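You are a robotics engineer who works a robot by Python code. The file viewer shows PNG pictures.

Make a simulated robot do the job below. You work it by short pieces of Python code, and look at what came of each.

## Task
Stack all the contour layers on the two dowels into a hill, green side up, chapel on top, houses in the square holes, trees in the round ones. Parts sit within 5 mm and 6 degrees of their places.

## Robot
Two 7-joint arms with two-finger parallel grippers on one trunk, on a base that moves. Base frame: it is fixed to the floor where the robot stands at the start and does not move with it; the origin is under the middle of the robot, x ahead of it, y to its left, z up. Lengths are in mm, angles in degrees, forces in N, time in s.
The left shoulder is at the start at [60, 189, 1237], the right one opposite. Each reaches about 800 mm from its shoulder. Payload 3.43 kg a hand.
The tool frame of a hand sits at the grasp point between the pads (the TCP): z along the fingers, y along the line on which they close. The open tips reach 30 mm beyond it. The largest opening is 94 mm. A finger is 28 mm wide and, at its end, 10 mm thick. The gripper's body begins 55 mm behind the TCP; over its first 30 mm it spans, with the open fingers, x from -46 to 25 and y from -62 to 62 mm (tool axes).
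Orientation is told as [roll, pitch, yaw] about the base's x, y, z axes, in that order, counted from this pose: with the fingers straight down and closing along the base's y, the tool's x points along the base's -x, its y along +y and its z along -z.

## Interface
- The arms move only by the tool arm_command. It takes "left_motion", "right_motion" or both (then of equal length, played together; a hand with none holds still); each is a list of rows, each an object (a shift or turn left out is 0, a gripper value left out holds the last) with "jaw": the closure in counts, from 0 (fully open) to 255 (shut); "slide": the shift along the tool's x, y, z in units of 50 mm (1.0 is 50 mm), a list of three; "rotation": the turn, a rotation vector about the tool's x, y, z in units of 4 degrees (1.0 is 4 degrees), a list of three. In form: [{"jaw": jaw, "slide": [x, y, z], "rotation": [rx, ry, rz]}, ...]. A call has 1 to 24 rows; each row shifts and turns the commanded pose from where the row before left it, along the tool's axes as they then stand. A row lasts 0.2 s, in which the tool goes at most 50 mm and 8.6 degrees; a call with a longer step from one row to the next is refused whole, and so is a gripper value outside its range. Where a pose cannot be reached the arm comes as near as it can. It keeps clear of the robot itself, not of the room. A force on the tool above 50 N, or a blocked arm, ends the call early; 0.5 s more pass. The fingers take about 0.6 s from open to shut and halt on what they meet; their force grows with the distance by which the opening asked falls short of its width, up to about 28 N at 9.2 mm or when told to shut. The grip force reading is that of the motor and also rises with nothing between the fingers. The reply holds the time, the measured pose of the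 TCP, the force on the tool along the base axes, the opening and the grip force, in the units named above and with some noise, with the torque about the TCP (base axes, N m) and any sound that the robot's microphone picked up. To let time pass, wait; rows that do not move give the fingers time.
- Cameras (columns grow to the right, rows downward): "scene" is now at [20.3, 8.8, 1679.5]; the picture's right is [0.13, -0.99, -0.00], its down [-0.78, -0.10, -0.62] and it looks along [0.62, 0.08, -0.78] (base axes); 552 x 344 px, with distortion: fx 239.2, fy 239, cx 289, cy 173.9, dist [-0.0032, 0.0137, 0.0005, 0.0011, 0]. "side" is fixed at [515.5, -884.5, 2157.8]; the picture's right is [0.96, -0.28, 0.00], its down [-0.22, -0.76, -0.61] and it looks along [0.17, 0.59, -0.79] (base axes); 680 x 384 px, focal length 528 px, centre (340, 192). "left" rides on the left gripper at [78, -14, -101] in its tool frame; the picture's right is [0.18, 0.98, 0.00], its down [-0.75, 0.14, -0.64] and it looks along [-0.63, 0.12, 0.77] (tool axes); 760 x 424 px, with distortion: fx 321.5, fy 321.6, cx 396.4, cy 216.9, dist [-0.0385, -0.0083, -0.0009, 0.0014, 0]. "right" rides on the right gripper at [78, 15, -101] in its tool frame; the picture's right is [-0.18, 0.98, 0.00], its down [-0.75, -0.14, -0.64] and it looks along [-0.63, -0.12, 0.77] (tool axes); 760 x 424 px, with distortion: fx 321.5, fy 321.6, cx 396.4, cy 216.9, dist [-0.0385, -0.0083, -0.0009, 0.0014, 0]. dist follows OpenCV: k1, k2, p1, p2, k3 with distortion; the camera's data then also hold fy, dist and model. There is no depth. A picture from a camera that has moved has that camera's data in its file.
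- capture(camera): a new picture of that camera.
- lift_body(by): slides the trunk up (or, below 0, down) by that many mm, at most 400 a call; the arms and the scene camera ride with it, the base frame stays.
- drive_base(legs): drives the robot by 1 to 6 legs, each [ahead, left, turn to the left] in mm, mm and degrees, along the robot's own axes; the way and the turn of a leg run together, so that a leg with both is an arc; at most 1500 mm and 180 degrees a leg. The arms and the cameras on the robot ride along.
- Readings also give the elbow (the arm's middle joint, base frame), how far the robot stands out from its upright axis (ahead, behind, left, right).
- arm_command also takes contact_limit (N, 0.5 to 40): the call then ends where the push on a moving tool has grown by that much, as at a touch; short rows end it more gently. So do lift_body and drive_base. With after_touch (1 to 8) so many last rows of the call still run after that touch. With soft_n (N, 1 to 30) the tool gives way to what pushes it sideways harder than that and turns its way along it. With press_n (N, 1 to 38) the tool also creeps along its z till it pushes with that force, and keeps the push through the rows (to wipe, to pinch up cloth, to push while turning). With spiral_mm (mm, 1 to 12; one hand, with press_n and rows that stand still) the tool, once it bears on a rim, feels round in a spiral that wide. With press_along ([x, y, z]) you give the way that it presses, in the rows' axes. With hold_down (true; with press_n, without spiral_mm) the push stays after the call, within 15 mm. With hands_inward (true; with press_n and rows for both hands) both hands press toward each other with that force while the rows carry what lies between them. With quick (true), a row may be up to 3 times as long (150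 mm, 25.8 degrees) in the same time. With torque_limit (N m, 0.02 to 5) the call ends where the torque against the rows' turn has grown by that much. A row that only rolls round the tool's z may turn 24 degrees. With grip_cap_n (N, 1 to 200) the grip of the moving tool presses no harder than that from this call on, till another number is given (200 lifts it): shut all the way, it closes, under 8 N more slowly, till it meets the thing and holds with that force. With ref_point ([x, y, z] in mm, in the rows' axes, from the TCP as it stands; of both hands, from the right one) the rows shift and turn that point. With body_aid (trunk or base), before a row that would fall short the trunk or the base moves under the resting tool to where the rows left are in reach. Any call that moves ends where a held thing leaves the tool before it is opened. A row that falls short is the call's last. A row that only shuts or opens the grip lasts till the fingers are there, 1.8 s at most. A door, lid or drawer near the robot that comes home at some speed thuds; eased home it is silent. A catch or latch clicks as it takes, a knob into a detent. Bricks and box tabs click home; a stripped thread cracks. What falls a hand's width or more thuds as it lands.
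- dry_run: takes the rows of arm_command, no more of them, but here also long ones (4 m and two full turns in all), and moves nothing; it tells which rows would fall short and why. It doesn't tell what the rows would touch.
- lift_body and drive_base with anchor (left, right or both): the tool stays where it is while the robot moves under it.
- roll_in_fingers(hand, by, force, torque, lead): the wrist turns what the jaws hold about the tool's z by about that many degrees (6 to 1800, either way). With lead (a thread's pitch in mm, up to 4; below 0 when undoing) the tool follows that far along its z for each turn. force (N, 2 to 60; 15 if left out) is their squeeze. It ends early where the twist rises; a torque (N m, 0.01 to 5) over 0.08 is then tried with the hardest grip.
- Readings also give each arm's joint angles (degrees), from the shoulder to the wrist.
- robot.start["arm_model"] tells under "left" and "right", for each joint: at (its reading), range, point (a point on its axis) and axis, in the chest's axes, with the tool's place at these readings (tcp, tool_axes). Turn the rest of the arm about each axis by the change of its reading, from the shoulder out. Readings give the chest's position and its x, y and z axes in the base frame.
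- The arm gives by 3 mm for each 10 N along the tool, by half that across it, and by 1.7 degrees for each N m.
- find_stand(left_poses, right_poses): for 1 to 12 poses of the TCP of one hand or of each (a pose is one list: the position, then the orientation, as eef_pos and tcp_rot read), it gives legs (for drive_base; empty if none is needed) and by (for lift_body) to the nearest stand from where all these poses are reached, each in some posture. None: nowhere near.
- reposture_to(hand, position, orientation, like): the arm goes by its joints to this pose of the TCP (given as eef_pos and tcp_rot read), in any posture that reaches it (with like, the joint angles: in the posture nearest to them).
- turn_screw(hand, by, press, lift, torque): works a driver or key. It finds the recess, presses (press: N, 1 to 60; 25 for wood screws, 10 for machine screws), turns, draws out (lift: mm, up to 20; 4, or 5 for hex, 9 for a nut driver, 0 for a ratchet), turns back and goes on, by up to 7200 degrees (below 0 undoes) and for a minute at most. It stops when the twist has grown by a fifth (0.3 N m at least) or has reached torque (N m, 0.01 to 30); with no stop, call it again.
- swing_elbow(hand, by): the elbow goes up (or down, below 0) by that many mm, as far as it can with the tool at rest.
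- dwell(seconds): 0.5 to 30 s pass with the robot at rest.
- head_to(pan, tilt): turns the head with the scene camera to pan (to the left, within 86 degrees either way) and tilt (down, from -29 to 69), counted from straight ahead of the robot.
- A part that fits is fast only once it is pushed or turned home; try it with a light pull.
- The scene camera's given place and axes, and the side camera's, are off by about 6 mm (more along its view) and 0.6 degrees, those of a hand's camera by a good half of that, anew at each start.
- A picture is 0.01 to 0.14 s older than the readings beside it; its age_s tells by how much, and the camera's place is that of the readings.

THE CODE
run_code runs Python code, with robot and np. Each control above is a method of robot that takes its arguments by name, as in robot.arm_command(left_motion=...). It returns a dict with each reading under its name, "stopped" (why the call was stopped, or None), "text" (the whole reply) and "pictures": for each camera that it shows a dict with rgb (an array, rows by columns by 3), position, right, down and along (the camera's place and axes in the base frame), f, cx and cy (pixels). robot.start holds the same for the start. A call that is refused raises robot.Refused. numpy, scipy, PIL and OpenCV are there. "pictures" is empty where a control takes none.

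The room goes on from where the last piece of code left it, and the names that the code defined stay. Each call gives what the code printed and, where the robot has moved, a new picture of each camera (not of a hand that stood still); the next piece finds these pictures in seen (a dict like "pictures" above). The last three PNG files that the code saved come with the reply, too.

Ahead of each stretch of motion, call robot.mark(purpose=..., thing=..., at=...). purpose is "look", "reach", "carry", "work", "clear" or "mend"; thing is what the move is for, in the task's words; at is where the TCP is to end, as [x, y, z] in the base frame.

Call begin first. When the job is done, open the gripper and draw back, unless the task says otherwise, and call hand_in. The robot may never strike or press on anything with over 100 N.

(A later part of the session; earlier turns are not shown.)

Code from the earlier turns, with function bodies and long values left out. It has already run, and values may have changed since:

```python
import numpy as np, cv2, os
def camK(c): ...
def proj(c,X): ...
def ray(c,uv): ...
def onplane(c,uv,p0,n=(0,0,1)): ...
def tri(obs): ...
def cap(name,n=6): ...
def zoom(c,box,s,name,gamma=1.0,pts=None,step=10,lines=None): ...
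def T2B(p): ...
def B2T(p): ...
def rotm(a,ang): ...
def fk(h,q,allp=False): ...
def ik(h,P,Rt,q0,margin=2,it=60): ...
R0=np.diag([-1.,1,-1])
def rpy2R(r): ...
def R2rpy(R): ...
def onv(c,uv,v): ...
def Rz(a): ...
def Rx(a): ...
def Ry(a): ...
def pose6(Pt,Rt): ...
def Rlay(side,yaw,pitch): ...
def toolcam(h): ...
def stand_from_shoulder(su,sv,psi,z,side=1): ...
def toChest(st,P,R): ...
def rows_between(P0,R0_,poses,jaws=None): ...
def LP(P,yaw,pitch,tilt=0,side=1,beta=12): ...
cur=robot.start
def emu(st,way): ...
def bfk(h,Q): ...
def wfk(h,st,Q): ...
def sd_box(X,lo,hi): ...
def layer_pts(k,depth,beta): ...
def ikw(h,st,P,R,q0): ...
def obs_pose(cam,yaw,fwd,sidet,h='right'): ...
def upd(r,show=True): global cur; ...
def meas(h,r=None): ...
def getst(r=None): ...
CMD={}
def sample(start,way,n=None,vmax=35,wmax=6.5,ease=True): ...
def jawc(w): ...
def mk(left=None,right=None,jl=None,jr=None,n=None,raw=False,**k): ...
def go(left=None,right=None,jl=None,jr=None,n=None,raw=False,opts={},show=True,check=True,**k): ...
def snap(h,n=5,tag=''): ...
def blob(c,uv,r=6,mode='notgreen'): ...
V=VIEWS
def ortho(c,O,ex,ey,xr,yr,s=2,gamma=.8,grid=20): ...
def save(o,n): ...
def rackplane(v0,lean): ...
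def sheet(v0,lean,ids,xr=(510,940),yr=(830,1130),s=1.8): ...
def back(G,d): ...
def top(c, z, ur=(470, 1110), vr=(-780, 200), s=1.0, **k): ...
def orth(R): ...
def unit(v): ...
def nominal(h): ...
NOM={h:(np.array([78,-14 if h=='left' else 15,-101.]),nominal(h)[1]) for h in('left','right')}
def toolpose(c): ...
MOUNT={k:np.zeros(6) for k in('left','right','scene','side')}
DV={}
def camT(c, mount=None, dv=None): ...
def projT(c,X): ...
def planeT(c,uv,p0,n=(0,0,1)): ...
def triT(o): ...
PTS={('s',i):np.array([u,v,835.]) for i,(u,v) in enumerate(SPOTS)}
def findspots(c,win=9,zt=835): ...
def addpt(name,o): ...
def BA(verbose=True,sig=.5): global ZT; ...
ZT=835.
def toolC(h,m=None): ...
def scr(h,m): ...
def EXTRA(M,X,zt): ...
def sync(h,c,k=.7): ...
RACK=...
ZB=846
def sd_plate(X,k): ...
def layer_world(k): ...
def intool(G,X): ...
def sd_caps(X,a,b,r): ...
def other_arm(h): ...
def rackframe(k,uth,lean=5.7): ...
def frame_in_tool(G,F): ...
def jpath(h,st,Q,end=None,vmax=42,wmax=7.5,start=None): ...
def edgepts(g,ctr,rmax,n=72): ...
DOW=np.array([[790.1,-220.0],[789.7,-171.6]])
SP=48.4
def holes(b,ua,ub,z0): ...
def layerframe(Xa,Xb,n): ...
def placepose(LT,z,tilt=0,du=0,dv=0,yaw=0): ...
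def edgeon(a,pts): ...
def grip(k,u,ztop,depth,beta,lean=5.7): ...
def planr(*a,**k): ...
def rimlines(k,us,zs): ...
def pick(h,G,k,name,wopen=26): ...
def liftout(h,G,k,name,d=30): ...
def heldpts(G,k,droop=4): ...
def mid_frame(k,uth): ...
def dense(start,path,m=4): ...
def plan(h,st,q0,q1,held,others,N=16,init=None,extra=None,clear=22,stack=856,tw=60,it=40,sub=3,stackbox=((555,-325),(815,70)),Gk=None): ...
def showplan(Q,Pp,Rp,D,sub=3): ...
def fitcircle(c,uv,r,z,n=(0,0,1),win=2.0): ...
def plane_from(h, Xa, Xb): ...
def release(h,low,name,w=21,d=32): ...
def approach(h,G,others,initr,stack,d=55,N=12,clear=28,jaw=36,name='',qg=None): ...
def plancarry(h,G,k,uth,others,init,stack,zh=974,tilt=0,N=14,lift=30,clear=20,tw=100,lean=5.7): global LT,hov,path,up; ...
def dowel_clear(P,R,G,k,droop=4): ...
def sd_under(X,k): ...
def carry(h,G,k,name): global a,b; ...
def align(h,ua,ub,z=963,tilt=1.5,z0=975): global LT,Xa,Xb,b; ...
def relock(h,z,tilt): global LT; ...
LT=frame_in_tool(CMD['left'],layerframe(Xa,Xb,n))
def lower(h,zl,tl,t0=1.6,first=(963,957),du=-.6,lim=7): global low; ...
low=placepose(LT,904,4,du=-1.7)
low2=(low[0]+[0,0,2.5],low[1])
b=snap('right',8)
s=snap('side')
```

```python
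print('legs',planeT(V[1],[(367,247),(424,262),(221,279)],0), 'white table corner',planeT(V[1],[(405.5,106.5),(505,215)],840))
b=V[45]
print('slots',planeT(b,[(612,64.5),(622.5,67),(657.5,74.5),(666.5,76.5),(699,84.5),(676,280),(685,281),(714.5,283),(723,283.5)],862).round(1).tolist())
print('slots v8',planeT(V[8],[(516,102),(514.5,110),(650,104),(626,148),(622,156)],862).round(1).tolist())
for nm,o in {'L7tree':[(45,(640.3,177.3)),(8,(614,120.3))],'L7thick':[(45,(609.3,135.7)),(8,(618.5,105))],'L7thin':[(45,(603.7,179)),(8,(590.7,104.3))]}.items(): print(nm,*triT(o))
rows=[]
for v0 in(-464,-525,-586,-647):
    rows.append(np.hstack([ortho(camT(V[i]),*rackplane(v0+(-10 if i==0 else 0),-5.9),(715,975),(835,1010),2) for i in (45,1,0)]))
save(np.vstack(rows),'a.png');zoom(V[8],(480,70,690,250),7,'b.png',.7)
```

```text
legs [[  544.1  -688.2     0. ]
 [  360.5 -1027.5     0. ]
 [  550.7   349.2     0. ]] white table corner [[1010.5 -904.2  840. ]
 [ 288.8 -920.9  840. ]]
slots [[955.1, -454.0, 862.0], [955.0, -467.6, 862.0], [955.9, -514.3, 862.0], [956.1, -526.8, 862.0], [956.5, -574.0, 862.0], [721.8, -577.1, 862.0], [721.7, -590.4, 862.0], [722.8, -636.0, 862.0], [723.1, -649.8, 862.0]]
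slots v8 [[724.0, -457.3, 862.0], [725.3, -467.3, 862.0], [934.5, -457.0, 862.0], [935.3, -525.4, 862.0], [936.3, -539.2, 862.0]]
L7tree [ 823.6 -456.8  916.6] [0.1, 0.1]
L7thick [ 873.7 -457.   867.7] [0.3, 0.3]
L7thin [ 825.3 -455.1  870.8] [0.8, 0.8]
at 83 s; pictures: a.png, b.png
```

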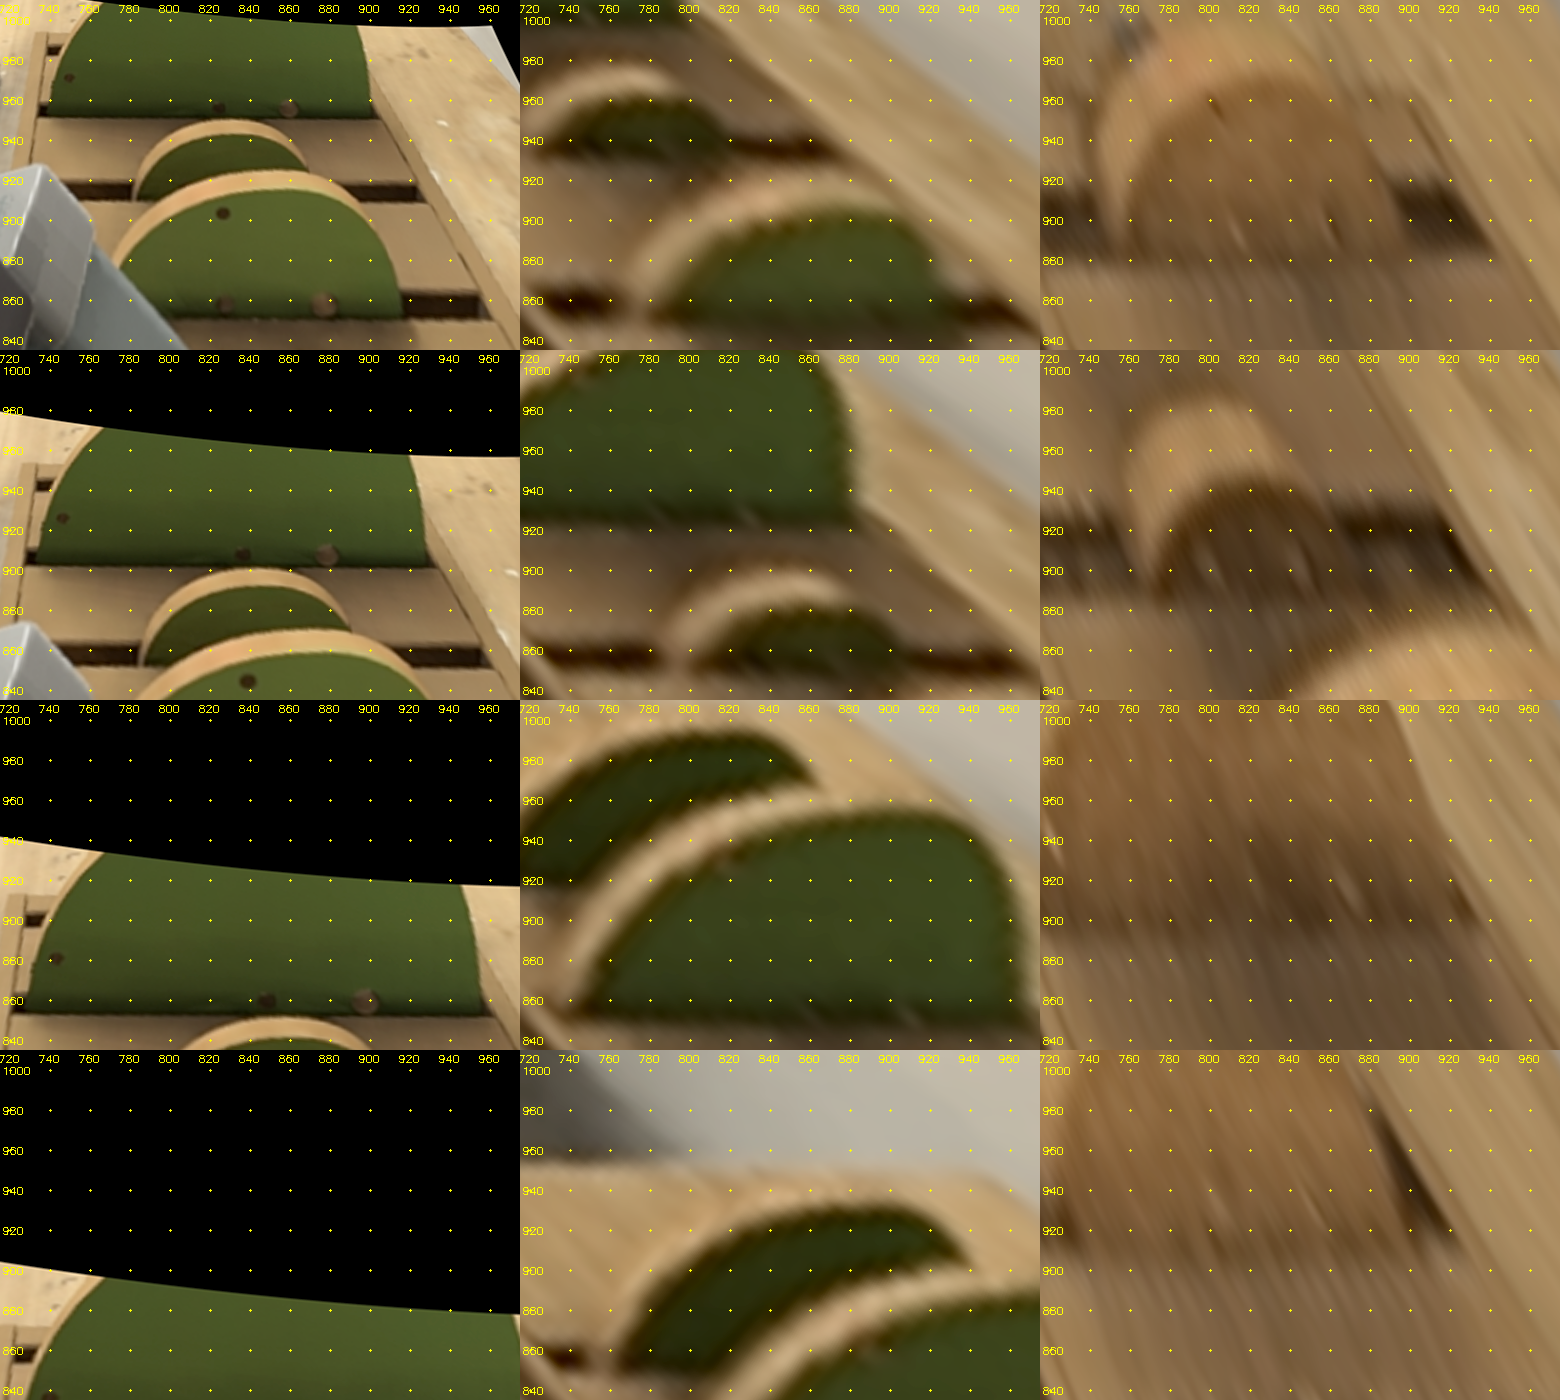

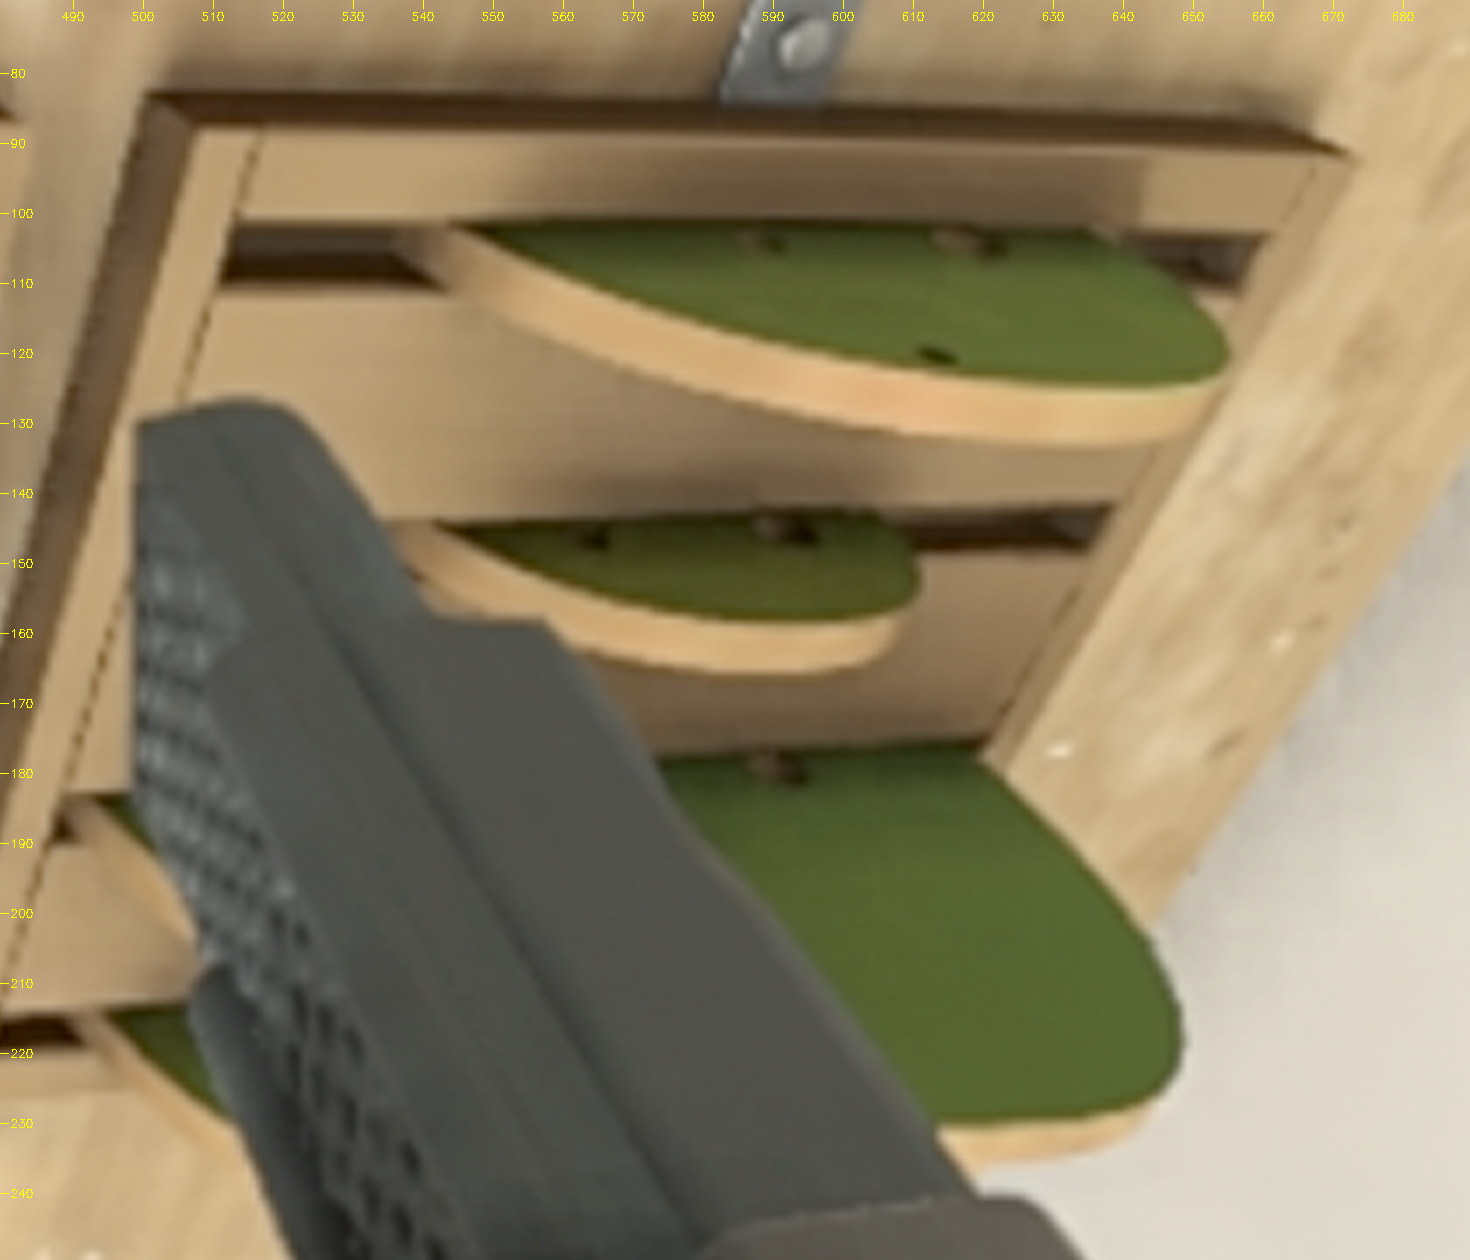

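```python
rows=[]
for v0 in(-456.3,-517,-578,-639):
    rows.append(np.hstack([ortho(camT(V[i]),*rackplane(v0+(-10 if i==0 else 0),0),(715,975),(835,1010),2) for i in (45,8,0)]))
save(np.vstack(rows),'a.png')
```

```text
at 83 s; pictures: a.png
```

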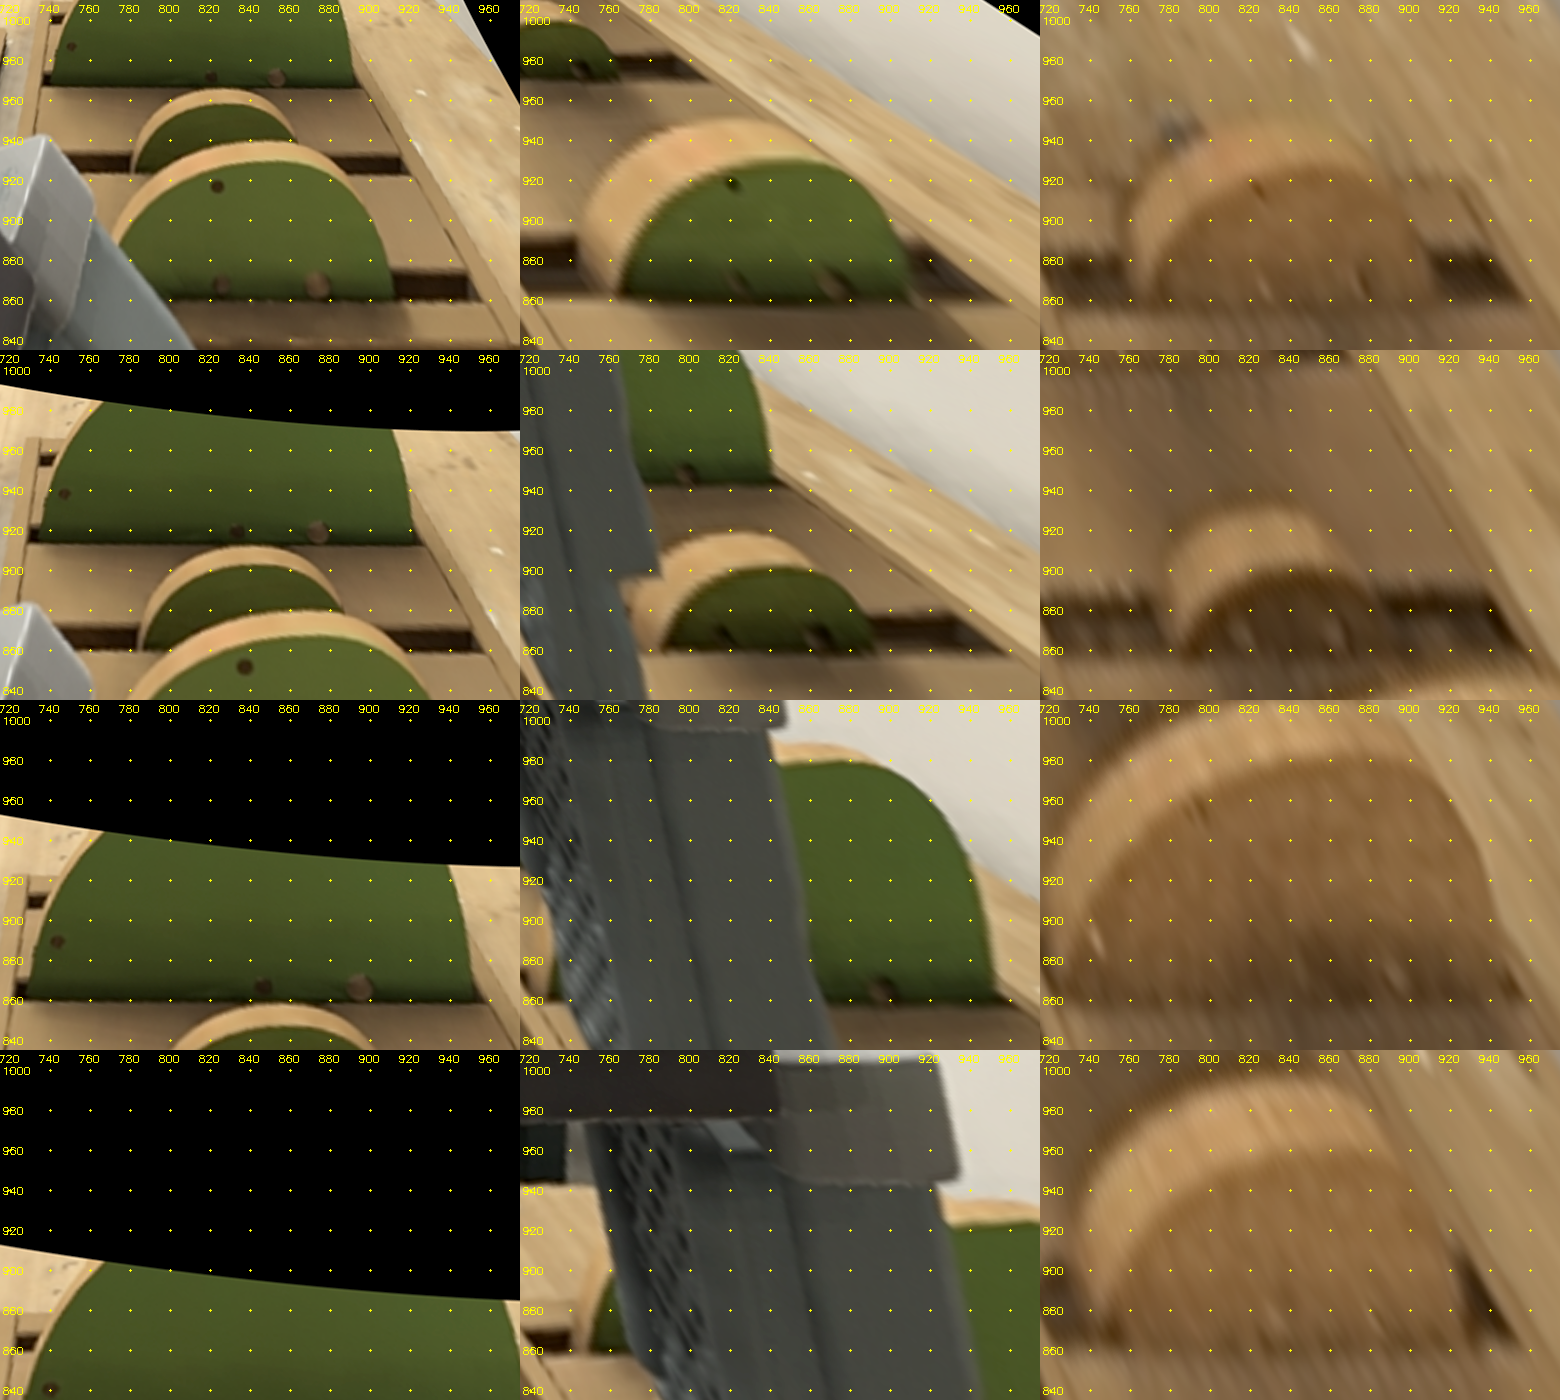

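```python
RACK.update({5:(729,868,952,-583,980,-1),6:(748,860,933,-644,955,-1),7:(768,852,912,-461.3,930,-1),8:(788,843,893,-522,902.5,-1)})
LEAN={1:.1,2:.1,3:.1,4:.1,5:0,6:0,7:0,8:0}
def _ell(X,k):
    u0,ua,u1,v,top,sd=RACK[k];b=top-ZB
    du=X[...,0]-ua;dz=np.maximum(X[...,2]-ZB,0);a=np.where(du<0,ua-u0,u1-ua)
    rho=(np.abs(du/a)**2.3+(dz/b)**2.3)**(1/2.3)+1e-9
    return np.hypot(du,dz)*(1-1/rho),sd*(X[...,1]-v)-LEAN[k]*(X[...,2]-866)
def sd_plate(X,k):
    d,h=_ell(X,k);dv=np.abs(h)-5
    return np.where(d>0,np.hypot(d,np.maximum(dv,0)),np.maximum(dv,d))
def sd_under(X,k):
    d,h=_ell(X,k);d=np.maximum(d,ZB-X[...,2])-6;h=h-5;h=np.maximum(h,-h-100)
    return np.where((d>0)&(h>0),np.hypot(d,h),np.maximum(d,h))
def layer_world(k):
    u0,ua,u1,v,top,sd=RACK[k];b=top-ZB;t=np.linspace(0,np.pi,11);cs=np.cos(t)
    us=np.r_[ua+np.where(cs<0,ua-u0,u1-ua)*np.sign(cs)*np.abs(cs)**.85,np.linspace(u0,u1,9)[1:-1],np.linspace(u0,u1,6)[1:-1]*.85+.15*ua]
    zs=np.r_[ZB+b*np.abs(np.sin(t))**.85,np.full(7,ZB),np.full(4,ZB+.45*b)]
    return np.c_[us,v+sd*LEAN[k]*(zs-866),zs]
def grip(k,u,ztop,depth,beta,lean=0):
    sd=RACK[k][5];R=Rlay(sd,0,lean)@Ry(-beta);E_=np.array([u,RACK[k][3]+sd*LEAN[k]*(ztop-866),ztop]);return E_-R[:,2]*(30-depth),R
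def rimlines(k,us,zs):
    sd=RACK[k][5];zs=np.array(zs,float);v=RACK[k][3]+sd*LEAN[k]*(zs-866)
    return [np.c_[us,v-5,zs],np.c_[us,v+5,zs]]
def rackframe(k,uth,lean=None):
    sd=RACK[k][5];l=np.arctan(LEAN[k]) if lean is None else np.radians(lean);ey=np.array([0,sd*np.sin(l),np.cos(l)]);ex=np.array([sd*1.,0,0])
    return np.array([uth,RACK[k][3],868.]),np.array([ex,ey,np.cross(ex,ey)]).T
GR={5:(grip(5,847,979,21,8),895),6:(grip(6,846,954,21,10),884),7:(grip(7,843,929.5,19,5),874),8:(grip(8,841,902.5,13,2),865)}
def LTof(k):
    G,uth=GR[k];p,R=rackframe(k,uth);return frame_in_tool(G,(p+R[:,0]*SP/2,R))
def emu(s_,way):
    c=getst();out=[]
    for P,R in way:
        p,r=toChest(s_,P,R);out.append((c[0]+c[1]@p,c[1]@r))
    return out
for su,sv,psi in[(335,-470,20),(320,-490,20),(345,-470,28),(330,-450,20)]:
    s_=stand_from_shoulder(su,sv,psi,1239,-1);print(su,sv,psi,s_[0])
    for k in GR:
        q,e=ikw('right',s_,*GR[k][0],[40,50,5,80,10,40,-20]);q2,e2=ikw('right',s_,*back(placepose(LTof(k),915+10*(k-5),4),33),[-43,72,24,69,-76,-85,75]);q3,e3=ikw('right',s_,*back(GR[k][0],60),q)
        print('  ',k,q.round(0),round(e),round(e3),q2.round(0),round(e2),fk('right',q2,True)[2][5].round(0))
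    for yaw in(160,-160,180):
        P,R=obs_pose((765,-196,1190),yaw,36,0,'left');print('   obs',yaw,*ikw('left',s_,P,R,[-25,50,10,70,0,20,150]))
```

```text
335 -470 20 [ 214.  -312.9 1239. ]
   5 [ 33.  57.   6.  75.   3.  34. -16.] 0 0 [-53.  67.  49.  57.  81. -85.  82.] 0 [ 267.   87. -299.]
   6 [ 40.  62.   6.  71.   6.  33. -25.] 0 0 [-49.  66.  47.  58.  79. -84.  81.] 0 [ 291.   77. -291.]
   7 [19. 62.  7. 74. -0. 32.  1.] 0 0 [-44.  63.  48.  64.  69. -84.  85.] 0 [ 300.   44. -282.]
   8 [26. 67.  6. 69.  0. 36. -6.] 0 0 [-39.  62.  46.  70.  61. -85.  88.] 0 [ 312.   18. -274.]
   obs 160 [-27.3  15.   91.    9.9  -3.5  28.7 168. ] 10.245584148099589
   obs -160 [-35.3  55.7 -13.1  98.6 113.4  -9.7  98.7] 0.008295713801800428
   obs 180 [-32.4  54.5 -12.7 102.5  93.7  -7.3  96.4] 0.05628905447211224
320 -490 20 [ 199.  -332.9 1239. ]
   5 [ 31.  59.   4.  72.   3.  36. -13.] 0 0 [-52.  71.  42.  56.  80. -84.  78.] 0 [ 288.  101. -299.]
   6 [ 38.  64.   5.  68.   5.  34. -22.] 0 0 [-48.  70.  41.  57.  79. -83.  77.] 0 [ 312.   91. -291.]
   7 [17. 65.  5. 70. -0. 35.  3.] 0 0 [-43.  67.  41.  64.  69. -83.  82.] 0 [ 321.   58. -282.]
   8 [24. 70.  4. 65.  0. 39. -4.] 0 0 [-39.  65.  40.  68.  61. -83.  84.] 0 [ 333.   32. -274.]
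   obs 160 [-25.5  19.5  88.5   6.   -4.5  30.3 168. ] 3.8417715908343575
   obs -160 [-32.5  57.  -13.1  95.5 125.9  -9.   83.9] 0.0028834882268943297
   obs 180 [-29.5  55.7 -12.5  99.1 110.5  -6.   77.1] 0.07324881901995522
345 -470 28 [ 203.3 -331.3 1239. ]
   5 [ 41.  55.   7.  78.   3.  32. -16.] 0 0 [-47.  65.  52.  55.  83. -85.  81.] 0 [ 294.   61. -299.]
   6 [ 49.  60.   7.  73.   7.  31. -26.] 0 0 [-42.  64.  51.  56.  81. -84.  80.] 0 [ 317.   47. -291.]
   7 [27. 60.  8. 77. -0. 30.  1.] 0 0 [-37.  56.  64.  50.  71. -83.  81.] 0 [ 321.   13. -282.]
   8 [34. 65.  7. 72.  0. 34. -6.] 0 0 [-33.  54.  64.  55.  63. -83.  83.] 0 [ 330.  -14. -274.]
   obs 160 [-33.3  27.3  79.6   6.   -4.7  31.4 168. ] 2.526742843212974
   obs -160 [-39.7  60.5 -13.7  88.4 143.9 -11.7  65. ] 0.11964312260656093
   obs 180 [-34.7  60.1 -16.8  98.4  17.3   0.7 168. ] 18.66017004265044
330 -450 20 [ 209.  -292.9 1239. ]
   5 [ 35.  59.   5.  72.   4.  36. -18.] 0 0 [-51.  64.  52.  58.  79. -85.  85.] 0 [ 265.   67. -299.]
   6 [ 42.  65.   4.  67.   6.  35. -27.] 0 0 [-47.  64.  51.  59.  77. -85.  83.] 0 [ 289.   57. -291.]
   7 [21. 63.  6. 73.  0. 33. -2.] 0 0 [-42.  61.  51.  66.  66. -85.  87.] 0 [ 298.   23. -282.]
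   8 [28. 69.  5. 67.  0. 38. -9.] 0 0 [-37.  54.  61.  60.  59. -84.  86.] 0 [ 310.   -2. -274.]
   obs 160 [-29.   18.   90.2   6.   -2.7  30.4 168. ] 15.400997124345343
   obs -160 [-37.5  57.2 -13.4  95.5 120.5 -11.8  93.3] 0.19044179458342525
   obs 180 [-34.7  55.8 -12.9  99.8 105.4  -8.9  86.4] 0.14974755498950826
at 83 s; pictures: none, as the robot has not moved
```

```python
S2=stand_from_shoulder(322,-482,22,1239,-1);print(S2[0])
def obsL(cam,az,fwd,yaw):
    R=Rz(az)@Ry(-fwd)@Rz(yaw)@R0;return np.array(cam,float)-R@(NOM['left'][0]+MOUNT['left'][:3]),R
def seenat(h,G,X): return proj(toolC(h),intool(G,X))
for az in(-10,-20,-30,-40,0):
  for fwd in(28,34):
    G=obsL((775,-196,1205),az,fwd,165);q,e=ikw('left',S2,*G,[-28,55,-5,70,10,20,150]);print(az,fwd,G[0].round(0),q.round(0),round(e),seenat('left',G,[[*DOW[0],970],[*DOW[1],970]]).round(0).tolist())
```

```text
[ 195.6 -329.2 1239. ]
-10 28 [ 757. -183. 1082.] [-26.  49.  -0.  84.   8.  20. 152.] 0 [[438.0, 118.0], [371.0, 135.0]]
-10 34 [ 770. -185. 1081.] [-26.  49.   1.  85.  17.  12. 144.] 0 [[439.0, 154.0], [374.0, 170.0]]
-20 28 [ 760. -180. 1082.] [-24.  50.   0.  81.  22.  23. 129.] 0 [[432.0, 114.0], [370.0, 142.0]]
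-20 34 [ 772. -184. 1081.] [-24.  49.   3.  82.  37.  17. 114.] 0 [[434.0, 149.0], [372.0, 177.0]]
-30 28 [ 763. -178. 1082.] [-22.  52.  -0.  78.  29.  29. 112.] 0 [[426.0, 110.0], [370.0, 149.0]]
-30 34 [ 774. -184. 1081.] [-22.  51.   3.  78.  44.  24.  98.] 0 [[428.0, 146.0], [372.0, 184.0]]
-40 28 [ 766. -176. 1082.] [-20.  54.  -1.  73.  32.  36.  99.] 0 [[420.0, 108.0], [371.0, 156.0]]
-40 34 [ 776. -184. 1081.] [-20.  54.   2.  73.  44.  32.  88.] 0 [[421.0, 144.0], [373.0, 190.0]]
0 28 [ 755. -186. 1082.] [-27.  55. -12.  91.   1.  19. 168.] 10 [[442.0, 124.0], [374.0, 129.0]]
0 34 [ 768. -186. 1081.] [-27.  56. -12.  93.   1.  10. 168.] 11 [[443.0, 159.0], [376.0, 164.0]]
at 83 s; pictures: none, as the robot has not moved
```

```python
OBSL=obsL((775,-196,1205),-12,31,165);qL,e=ikw('left',S2,*OBSL,[-26,49,0,84,14,17,145]);print(qL,e)
G5=GR[5][0];preR=back(G5,75);qR,e=ikw('right',S2,*preR,[33,55,5,75,3,36,-15]);print(qR,e,preR[0])
st=getst();qa,e=ikw('left',st,*CMD['left'],cur['left_joint angles'])
initL=[qa,[-38,65,25,65,55,-68,80],[-33,52,22,76,32,-52,98],[-29,47,15,83,10,-30,118],[-27,46,8,85,1,-5,138],qL]
QL,Pp,Rp,D=planr('left',st,qa,qL,None,[5,6,7,8],12,initL,stack=897,clear=25,stackbox=((645,-290),(815,-20)))
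qr0,e=ikw('right',st,*CMD['right'],cur['right_joint angles']);QR=qr0+(qR-qr0)*np.linspace(0,1,13)[:,None]
def jpath_n(h,st,Q,n,end=None):
    for m in np.linspace(1.3,.2,111):
        p=jpath(h,st,Q,end,vmax=42*m,wmax=7.5*m)
        if len(p)>=n: return p
    return p
pR=jpath_n('right',st,QR,24);pL=jpath_n('left',st,QL,24);print(len(pR),len(pL))
m,_=mk(pL,pR,raw=True)
for k,v in m.items(): print(k,max(np.linalg.norm(r['rotation'])*4 for r in v),max(np.linalg.norm(r['slide'])*50 for r in v))
print(robot.dry_run(**m)['text'])
def armpts(h,st,q):
    P,R,J=wfk(h,st,[q]);J=J[0];ch=[J[1],J[2],J[3],J[4],J[5],P[0]];return np.r_[np.concatenate([np.linspace(a,b,5) for a,b in zip(ch[:-1],ch[1:])]),[P[0]+R[0]@[85,0,-105]]]
print([round(np.linalg.norm(armpts('left',st,a)[:,None]-armpts('right',st,b)[None],axis=2).min()) for a,b in zip(QL,QR)])
print([p[0].round(0).tolist() for p in pR[::4]],pR[-1][0],pL[-1][0])
d=st[1].T@(S2[0]-st[0]);dth=np.degrees(np.arctan2(*(st[1].T@S2[1])[[1,0],0]));h_=np.radians(dth)/2
leg=(Rz(-dth/2)@d)[:2]*h_/np.sin(h_);print(d,dth,leg)
for f in np.linspace(0,1,6):
    a_=f*h_*2;dd=Rz(np.degrees(a_/2))@np.r_[leg*f,0]*(np.sinc(a_/2/np.pi));s_=(st[0]+st[1]@dd,st[1]@Rz(np.degrees(a_)))
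    print(s_[0].round(0),'L',wfk('left',s_,[qL])[0][0].round(0),'R',wfk('right',s_,[qR])[0][0].round(0),'corners',[(s_[0]+s_[1]@[x,y,0])[:2].round(0).tolist() for x,y in((260,-240),(260,240),(-260,240))])
```

```text
[-25.6  49.4   0.5  84.   15.5  16.  142.9] 0.1602077004375017
[ 33.8  49.4   3.3  77.4   2.4  42.2 -13.5] 0.02284429598398627 [ 835.3 -583.  1062.2]
[-40.  86.  20.  53.  69. -79.  70.] [ 610. -169.  919.] [99. 11. -5.] [  -5.    1. -100.] 13 4
[-36.  74.  21.  69.  54. -66.  85.] [ 627. -183.  934.] [ 96. -10. -24.] [-26. -11. -96.] 24 6
[-30.  65.  19.  81.  36. -52.  99.] [ 635. -195.  953.] [ 86. -30. -42.] [-48. -18. -86.] 36 6
[-25.  58.  16.  87.  17. -37. 115.] [ 636. -206.  978.] [ 70. -44. -55.] [-68. -20. -71.] 53 6
[-23.  53.  11.  89.   3. -20. 132.] [ 630. -218. 1009.] [ 55. -49. -68.] [-82. -19. -54.] 78 6
[-24.  50.   6.  87.  -1.  -1. 144.] [ 615. -233. 1044.] [ 44. -43. -79.] [-90. -23. -37.] 107 6
[-26.  49.   0.  84.  16.  16. 143.] [ 593. -251. 1079.] [ 30. -42. -86.] [-91. -39. -13.] 143 6
cost 486
1 s
24 24
left_motion 4.31325139864466 14.11322934063272
right_motion 5.811856297097671 26.518950432462862
every row is in reach
[166, 168, 180, 202, 208, 175, 161, 171, 198, 235, 277, 325, 357]
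[[760.0, -227.0, 1062.0], [722.0, -323.0, 1059.0], [667.0, -409.0, 1057.0], [598.0, -484.0, 1056.0], [516.0, -542.0, 1057.0], [428.0, -582.0, 1059.0]] [ 378.  -594.9 1060.6] [ 593.3 -250.7 1079.5]
[ 235.  -288.1    0.8] 42.099999999999994 [ 118.5 -361.3]
[  74.   22. 1239.] L [ 593. -251. 1079.] R [ 378. -595. 1061.] corners [[236.0, -293.0], [401.0, 158.0], [-88.0, 337.0]]
[  77.  -54. 1239.] L [ 631. -248. 1079.] R [ 468. -620. 1060.] corners [[283.0, -342.0], [380.0, 129.0], [-129.0, 234.0]]
[  91. -129. 1239.] L [ 667. -239. 1079.] R [ 561. -631. 1060.] corners [[337.0, -383.0], [364.0, 96.0], [-155.0, 126.0]]
[ 116. -200. 1239.] L [ 702. -225. 1079.] R [ 654. -628. 1060.] corners [[396.0, -416.0], [353.0, 62.0], [-165.0, 15.0]]
[ 151. -268. 1238.] L [ 735. -206. 1079.] R [ 746. -612. 1060.] corners [[460.0, -440.0], [347.0, 27.0], [-158.0, -95.0]]
[ 196. -329. 1238.] L [ 764. -183. 1079.] R [ 835. -583. 1060.] corners [[527.0, -454.0], [347.0, -9.0], [-135.0, -204.0]]
at 83 s; pictures: scene, side
```

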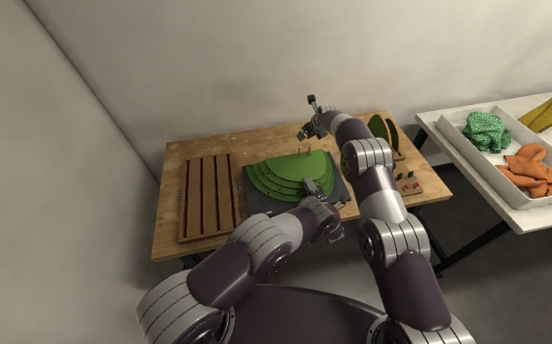

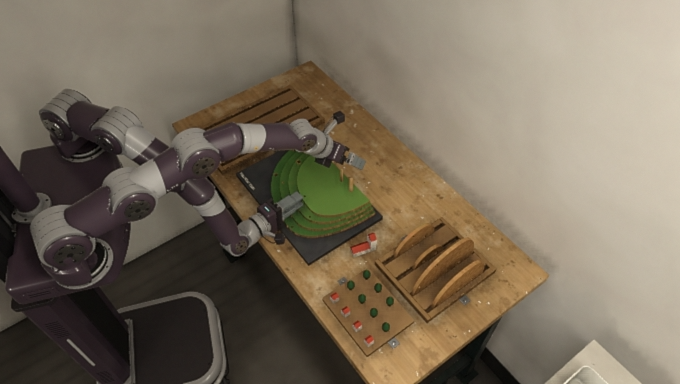

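```python
robot.mark(purpose='reach',thing='fifth contour layer',at=list(T2B(G5[0])))
pL2=[(p[0]+[0,0,6*np.sin(np.pi*min(1,(i+1)/12))],p[1]) for i,p in enumerate(pL)]
r=go(pL2,pR,jl=[None]*16+[0]+[None]*7,jr=[None]*12+[jawc(36)]+[None]*11,raw=True)
a=snap('left');b=snap('right');print(a['id'],b['id'])
```

```text
t 89.4 stopped: None
  left [ 594.8 -249.6 1078.1] [ -8.9  30.  108.5] F [ 0.1 -0.   1.1] T [-0.0, -0.01, 0.02] w 94.0 0.1 q [-25.3, 40.8, 17.9, 73.7, 15.5, 17.2, 142.6]
  right [ 377.  -594.7 1060.1] [  0.3  -8.  -42.2] F [-0.7 -0.6  0.1] T [0.02, -0.02, -0.02] w 36.3 0.1 q [34.0, 50.9, -1.2, 81.2, 2.9, 41.3, -13.9]
  > left joints allow a turn about the tool's z of: [320.0, -30.0]
  > right joints allow a turn about the tool's z of: [180.0, -150.0]
  chest [62.7, 46.2, 1239.3]
   left rows 24 meas-cmd [ 1.6  1.1 -1.4] [-0.24, -0.21, -0.03]
   right rows 24 meas-cmd [-1.   0.2 -0.5] [0.15, -0.32, -0.06]
48 49
at 89 s; pictures: scene, right, left, side
```

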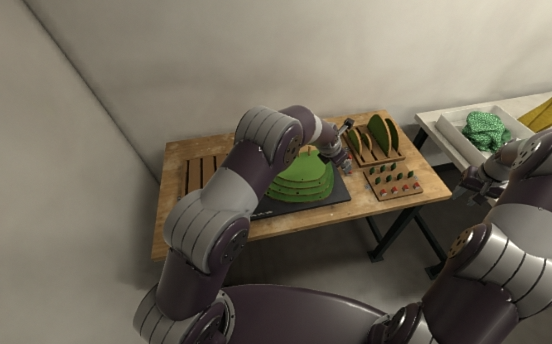

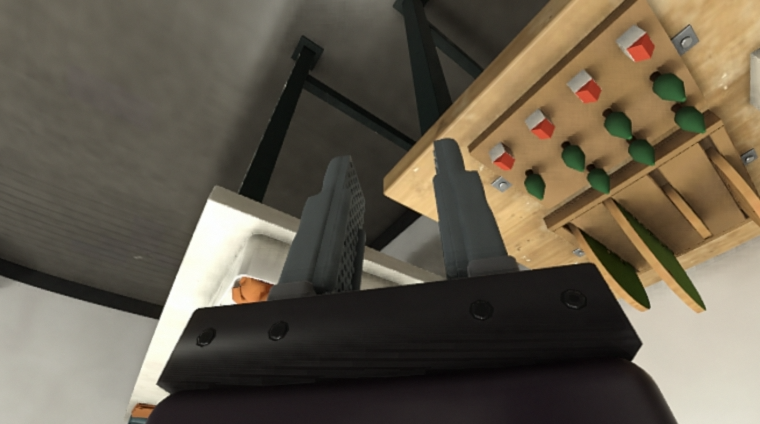

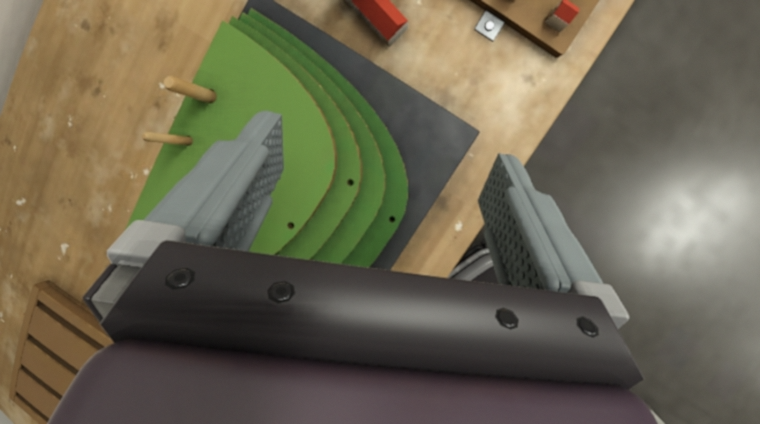

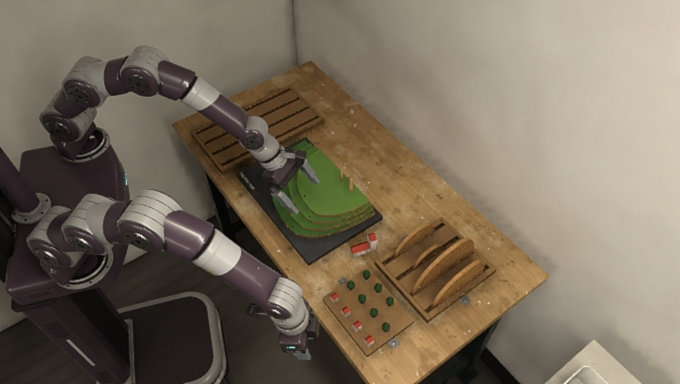

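```python
r=upd(robot.drive_base(legs=[[float(leg[0]),float(leg[1]),float(dth)]]));print(r['robot x, y, heading'],getst()[0])
for h in CMD: CMD[h]=meas(h)
a=snap('left',8);b=snap('right');e=snap('scene');print(a['id'],b['id'],findspots(a),findspots(b),findspots(V[48]),findspots(V[49]));BA(False)
for h,c in(('left',a),('right',b)): sync(h,c,1);print(DV.get(c['id']))
zoom(b,(250,0,530,280),4,'a.png',.7,step=20,lines=[projT(b,X) for X in rimlines(5,[790,810,830,850,870,890,910,930],[959,969,976,979,980,977,966,942])])
zoom(a,(0,0,760,424),2,'b.png',.8,step=20,pts=projT(a,[PTS['thick'],PTS['thin']]))
```

```text
t 91.9 stopped: None
  left [ 760.6 -176.2 1079.8] [ -8.8  30.1 151.1] F [-0.7 -0.1  0.2] T [0.0, 0.04, 0.0] w 94.0 0.2 q [-25.4, 40.6, 17.9, 74.2, 15.0, 16.9, 143.6]
  right [ 831.2 -577.1 1063.1] [ 0.2 -8.1 -0.1] F [-0.2  0.2  0.8] T [-0.02, 0.01, 0.01] w 36.3 0.1 q [33.9, 50.6, -1.2, 81.4, 2.9, 41.2, -13.8]
  chest [293.4, -236.2, 1238.4]
[295.8, -236.6, 42.1] [ 194.4 -322.6 1238.4]
50 51 10 5 6 5
[ 0.2 -0.2  0.1 -0.  -0.  -0. ]
[ 0.1  0.2  0.   0.  -0.   0. ]
at 92 s; pictures: scene, right, left, side, a.png, b.png
```

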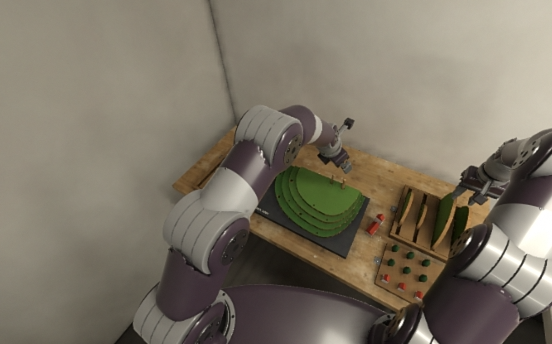

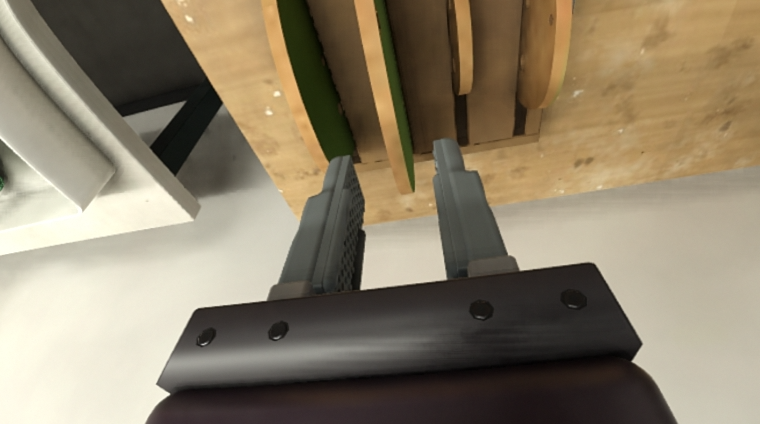

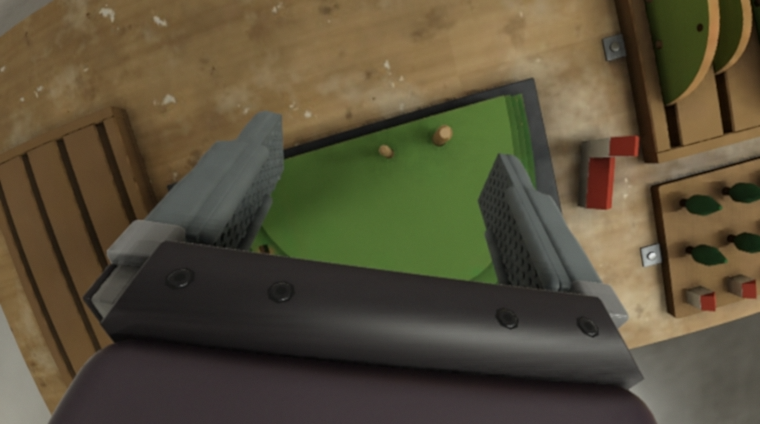

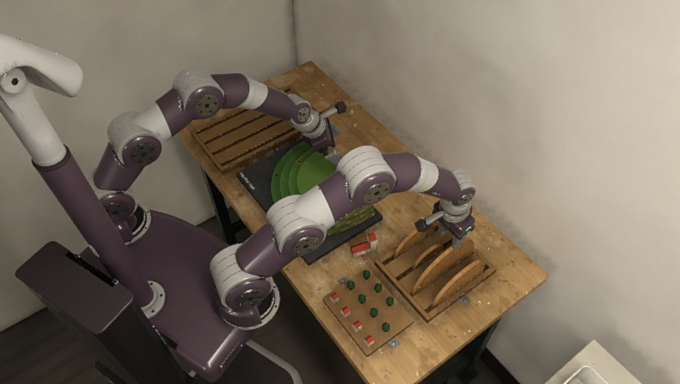

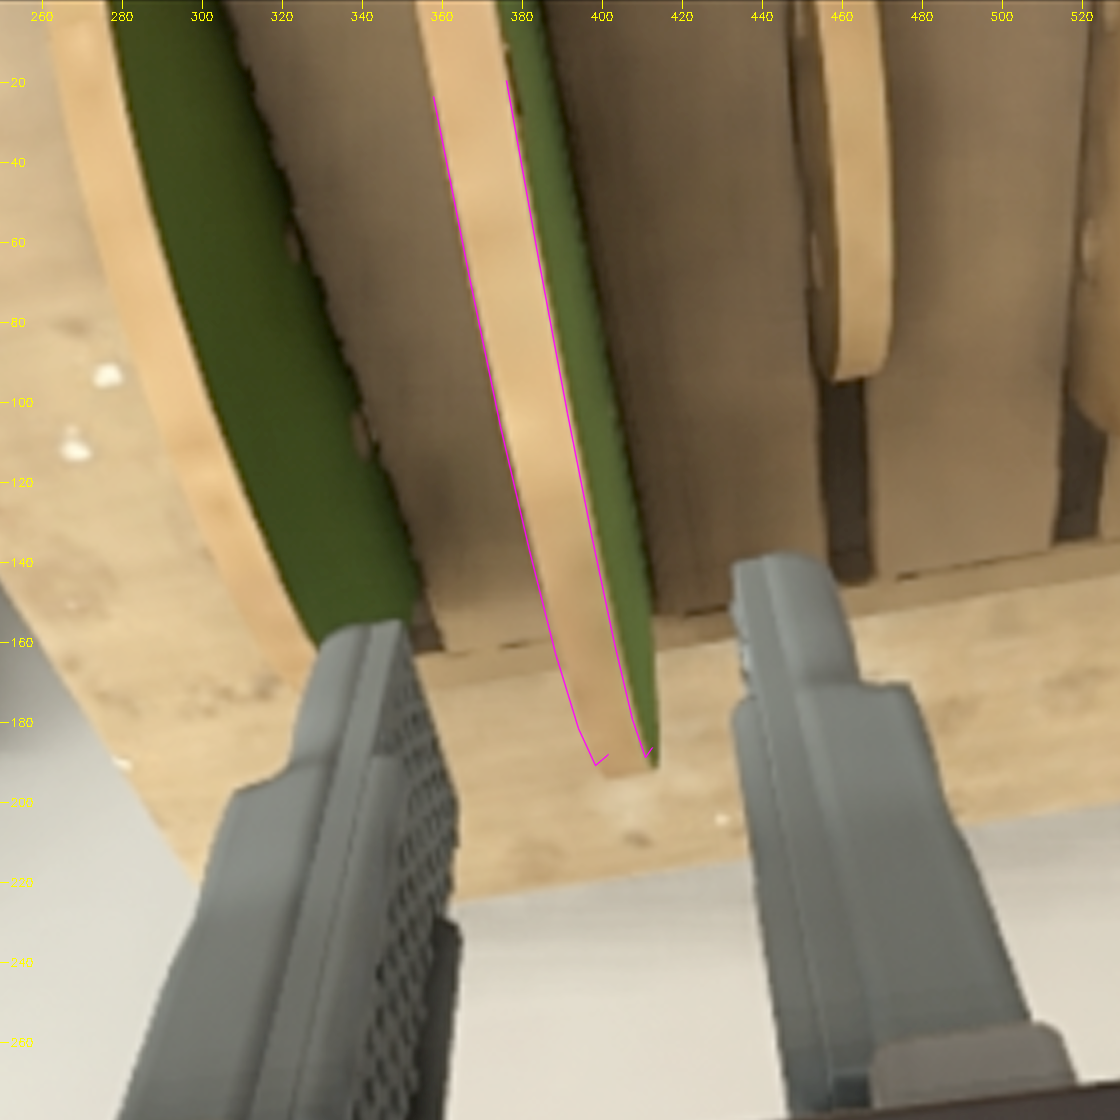

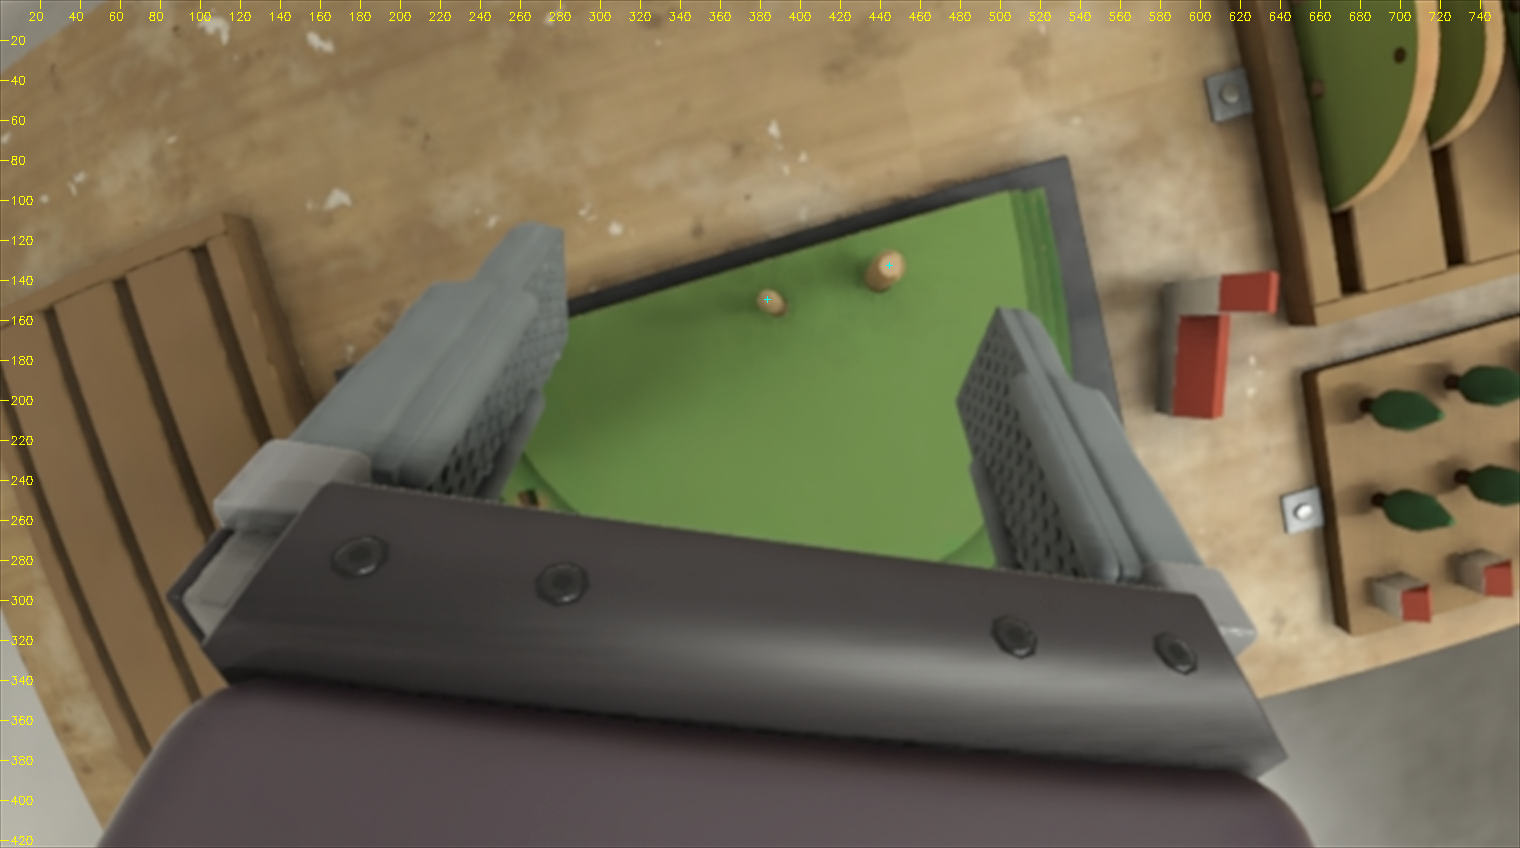

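```python
save(np.vstack([zoom(V[50],(365,115,465,170),13,None,1,pts=projT(V[50],[PTS['thick'],PTS['thin']])),zoom(V[48],(130,70,230,150),13,None,1,pts=projT(V[48],[PTS['thick'],PTS['thin']]))]),'a.png')
zoom(V[44],(320,155,410,190),15,'b.png',1,pts=projT(V[44],[PTS['thick'],PTS['thin']]))
print(projT(V[50],[PTS['thick'],PTS['thin']]),PTS['thick'],PTS['thin'],ZT)
print(planeT(V[44],[blob(V[44],(395,175.3),9,'bright'),blob(V[44],(330.5,166.8),5,'bright')],952).round(2).tolist())
```

```text
[[444.1 132.2]
 [383.3 149.3]] [ 789.6 -219.5  952. ] [ 789.6 -171.3  948.9] 839.133779227709
[[789.3, -219.94, 952.0], [788.95, -171.46, 952.0]]
at 92 s; pictures: a.png, b.png
```

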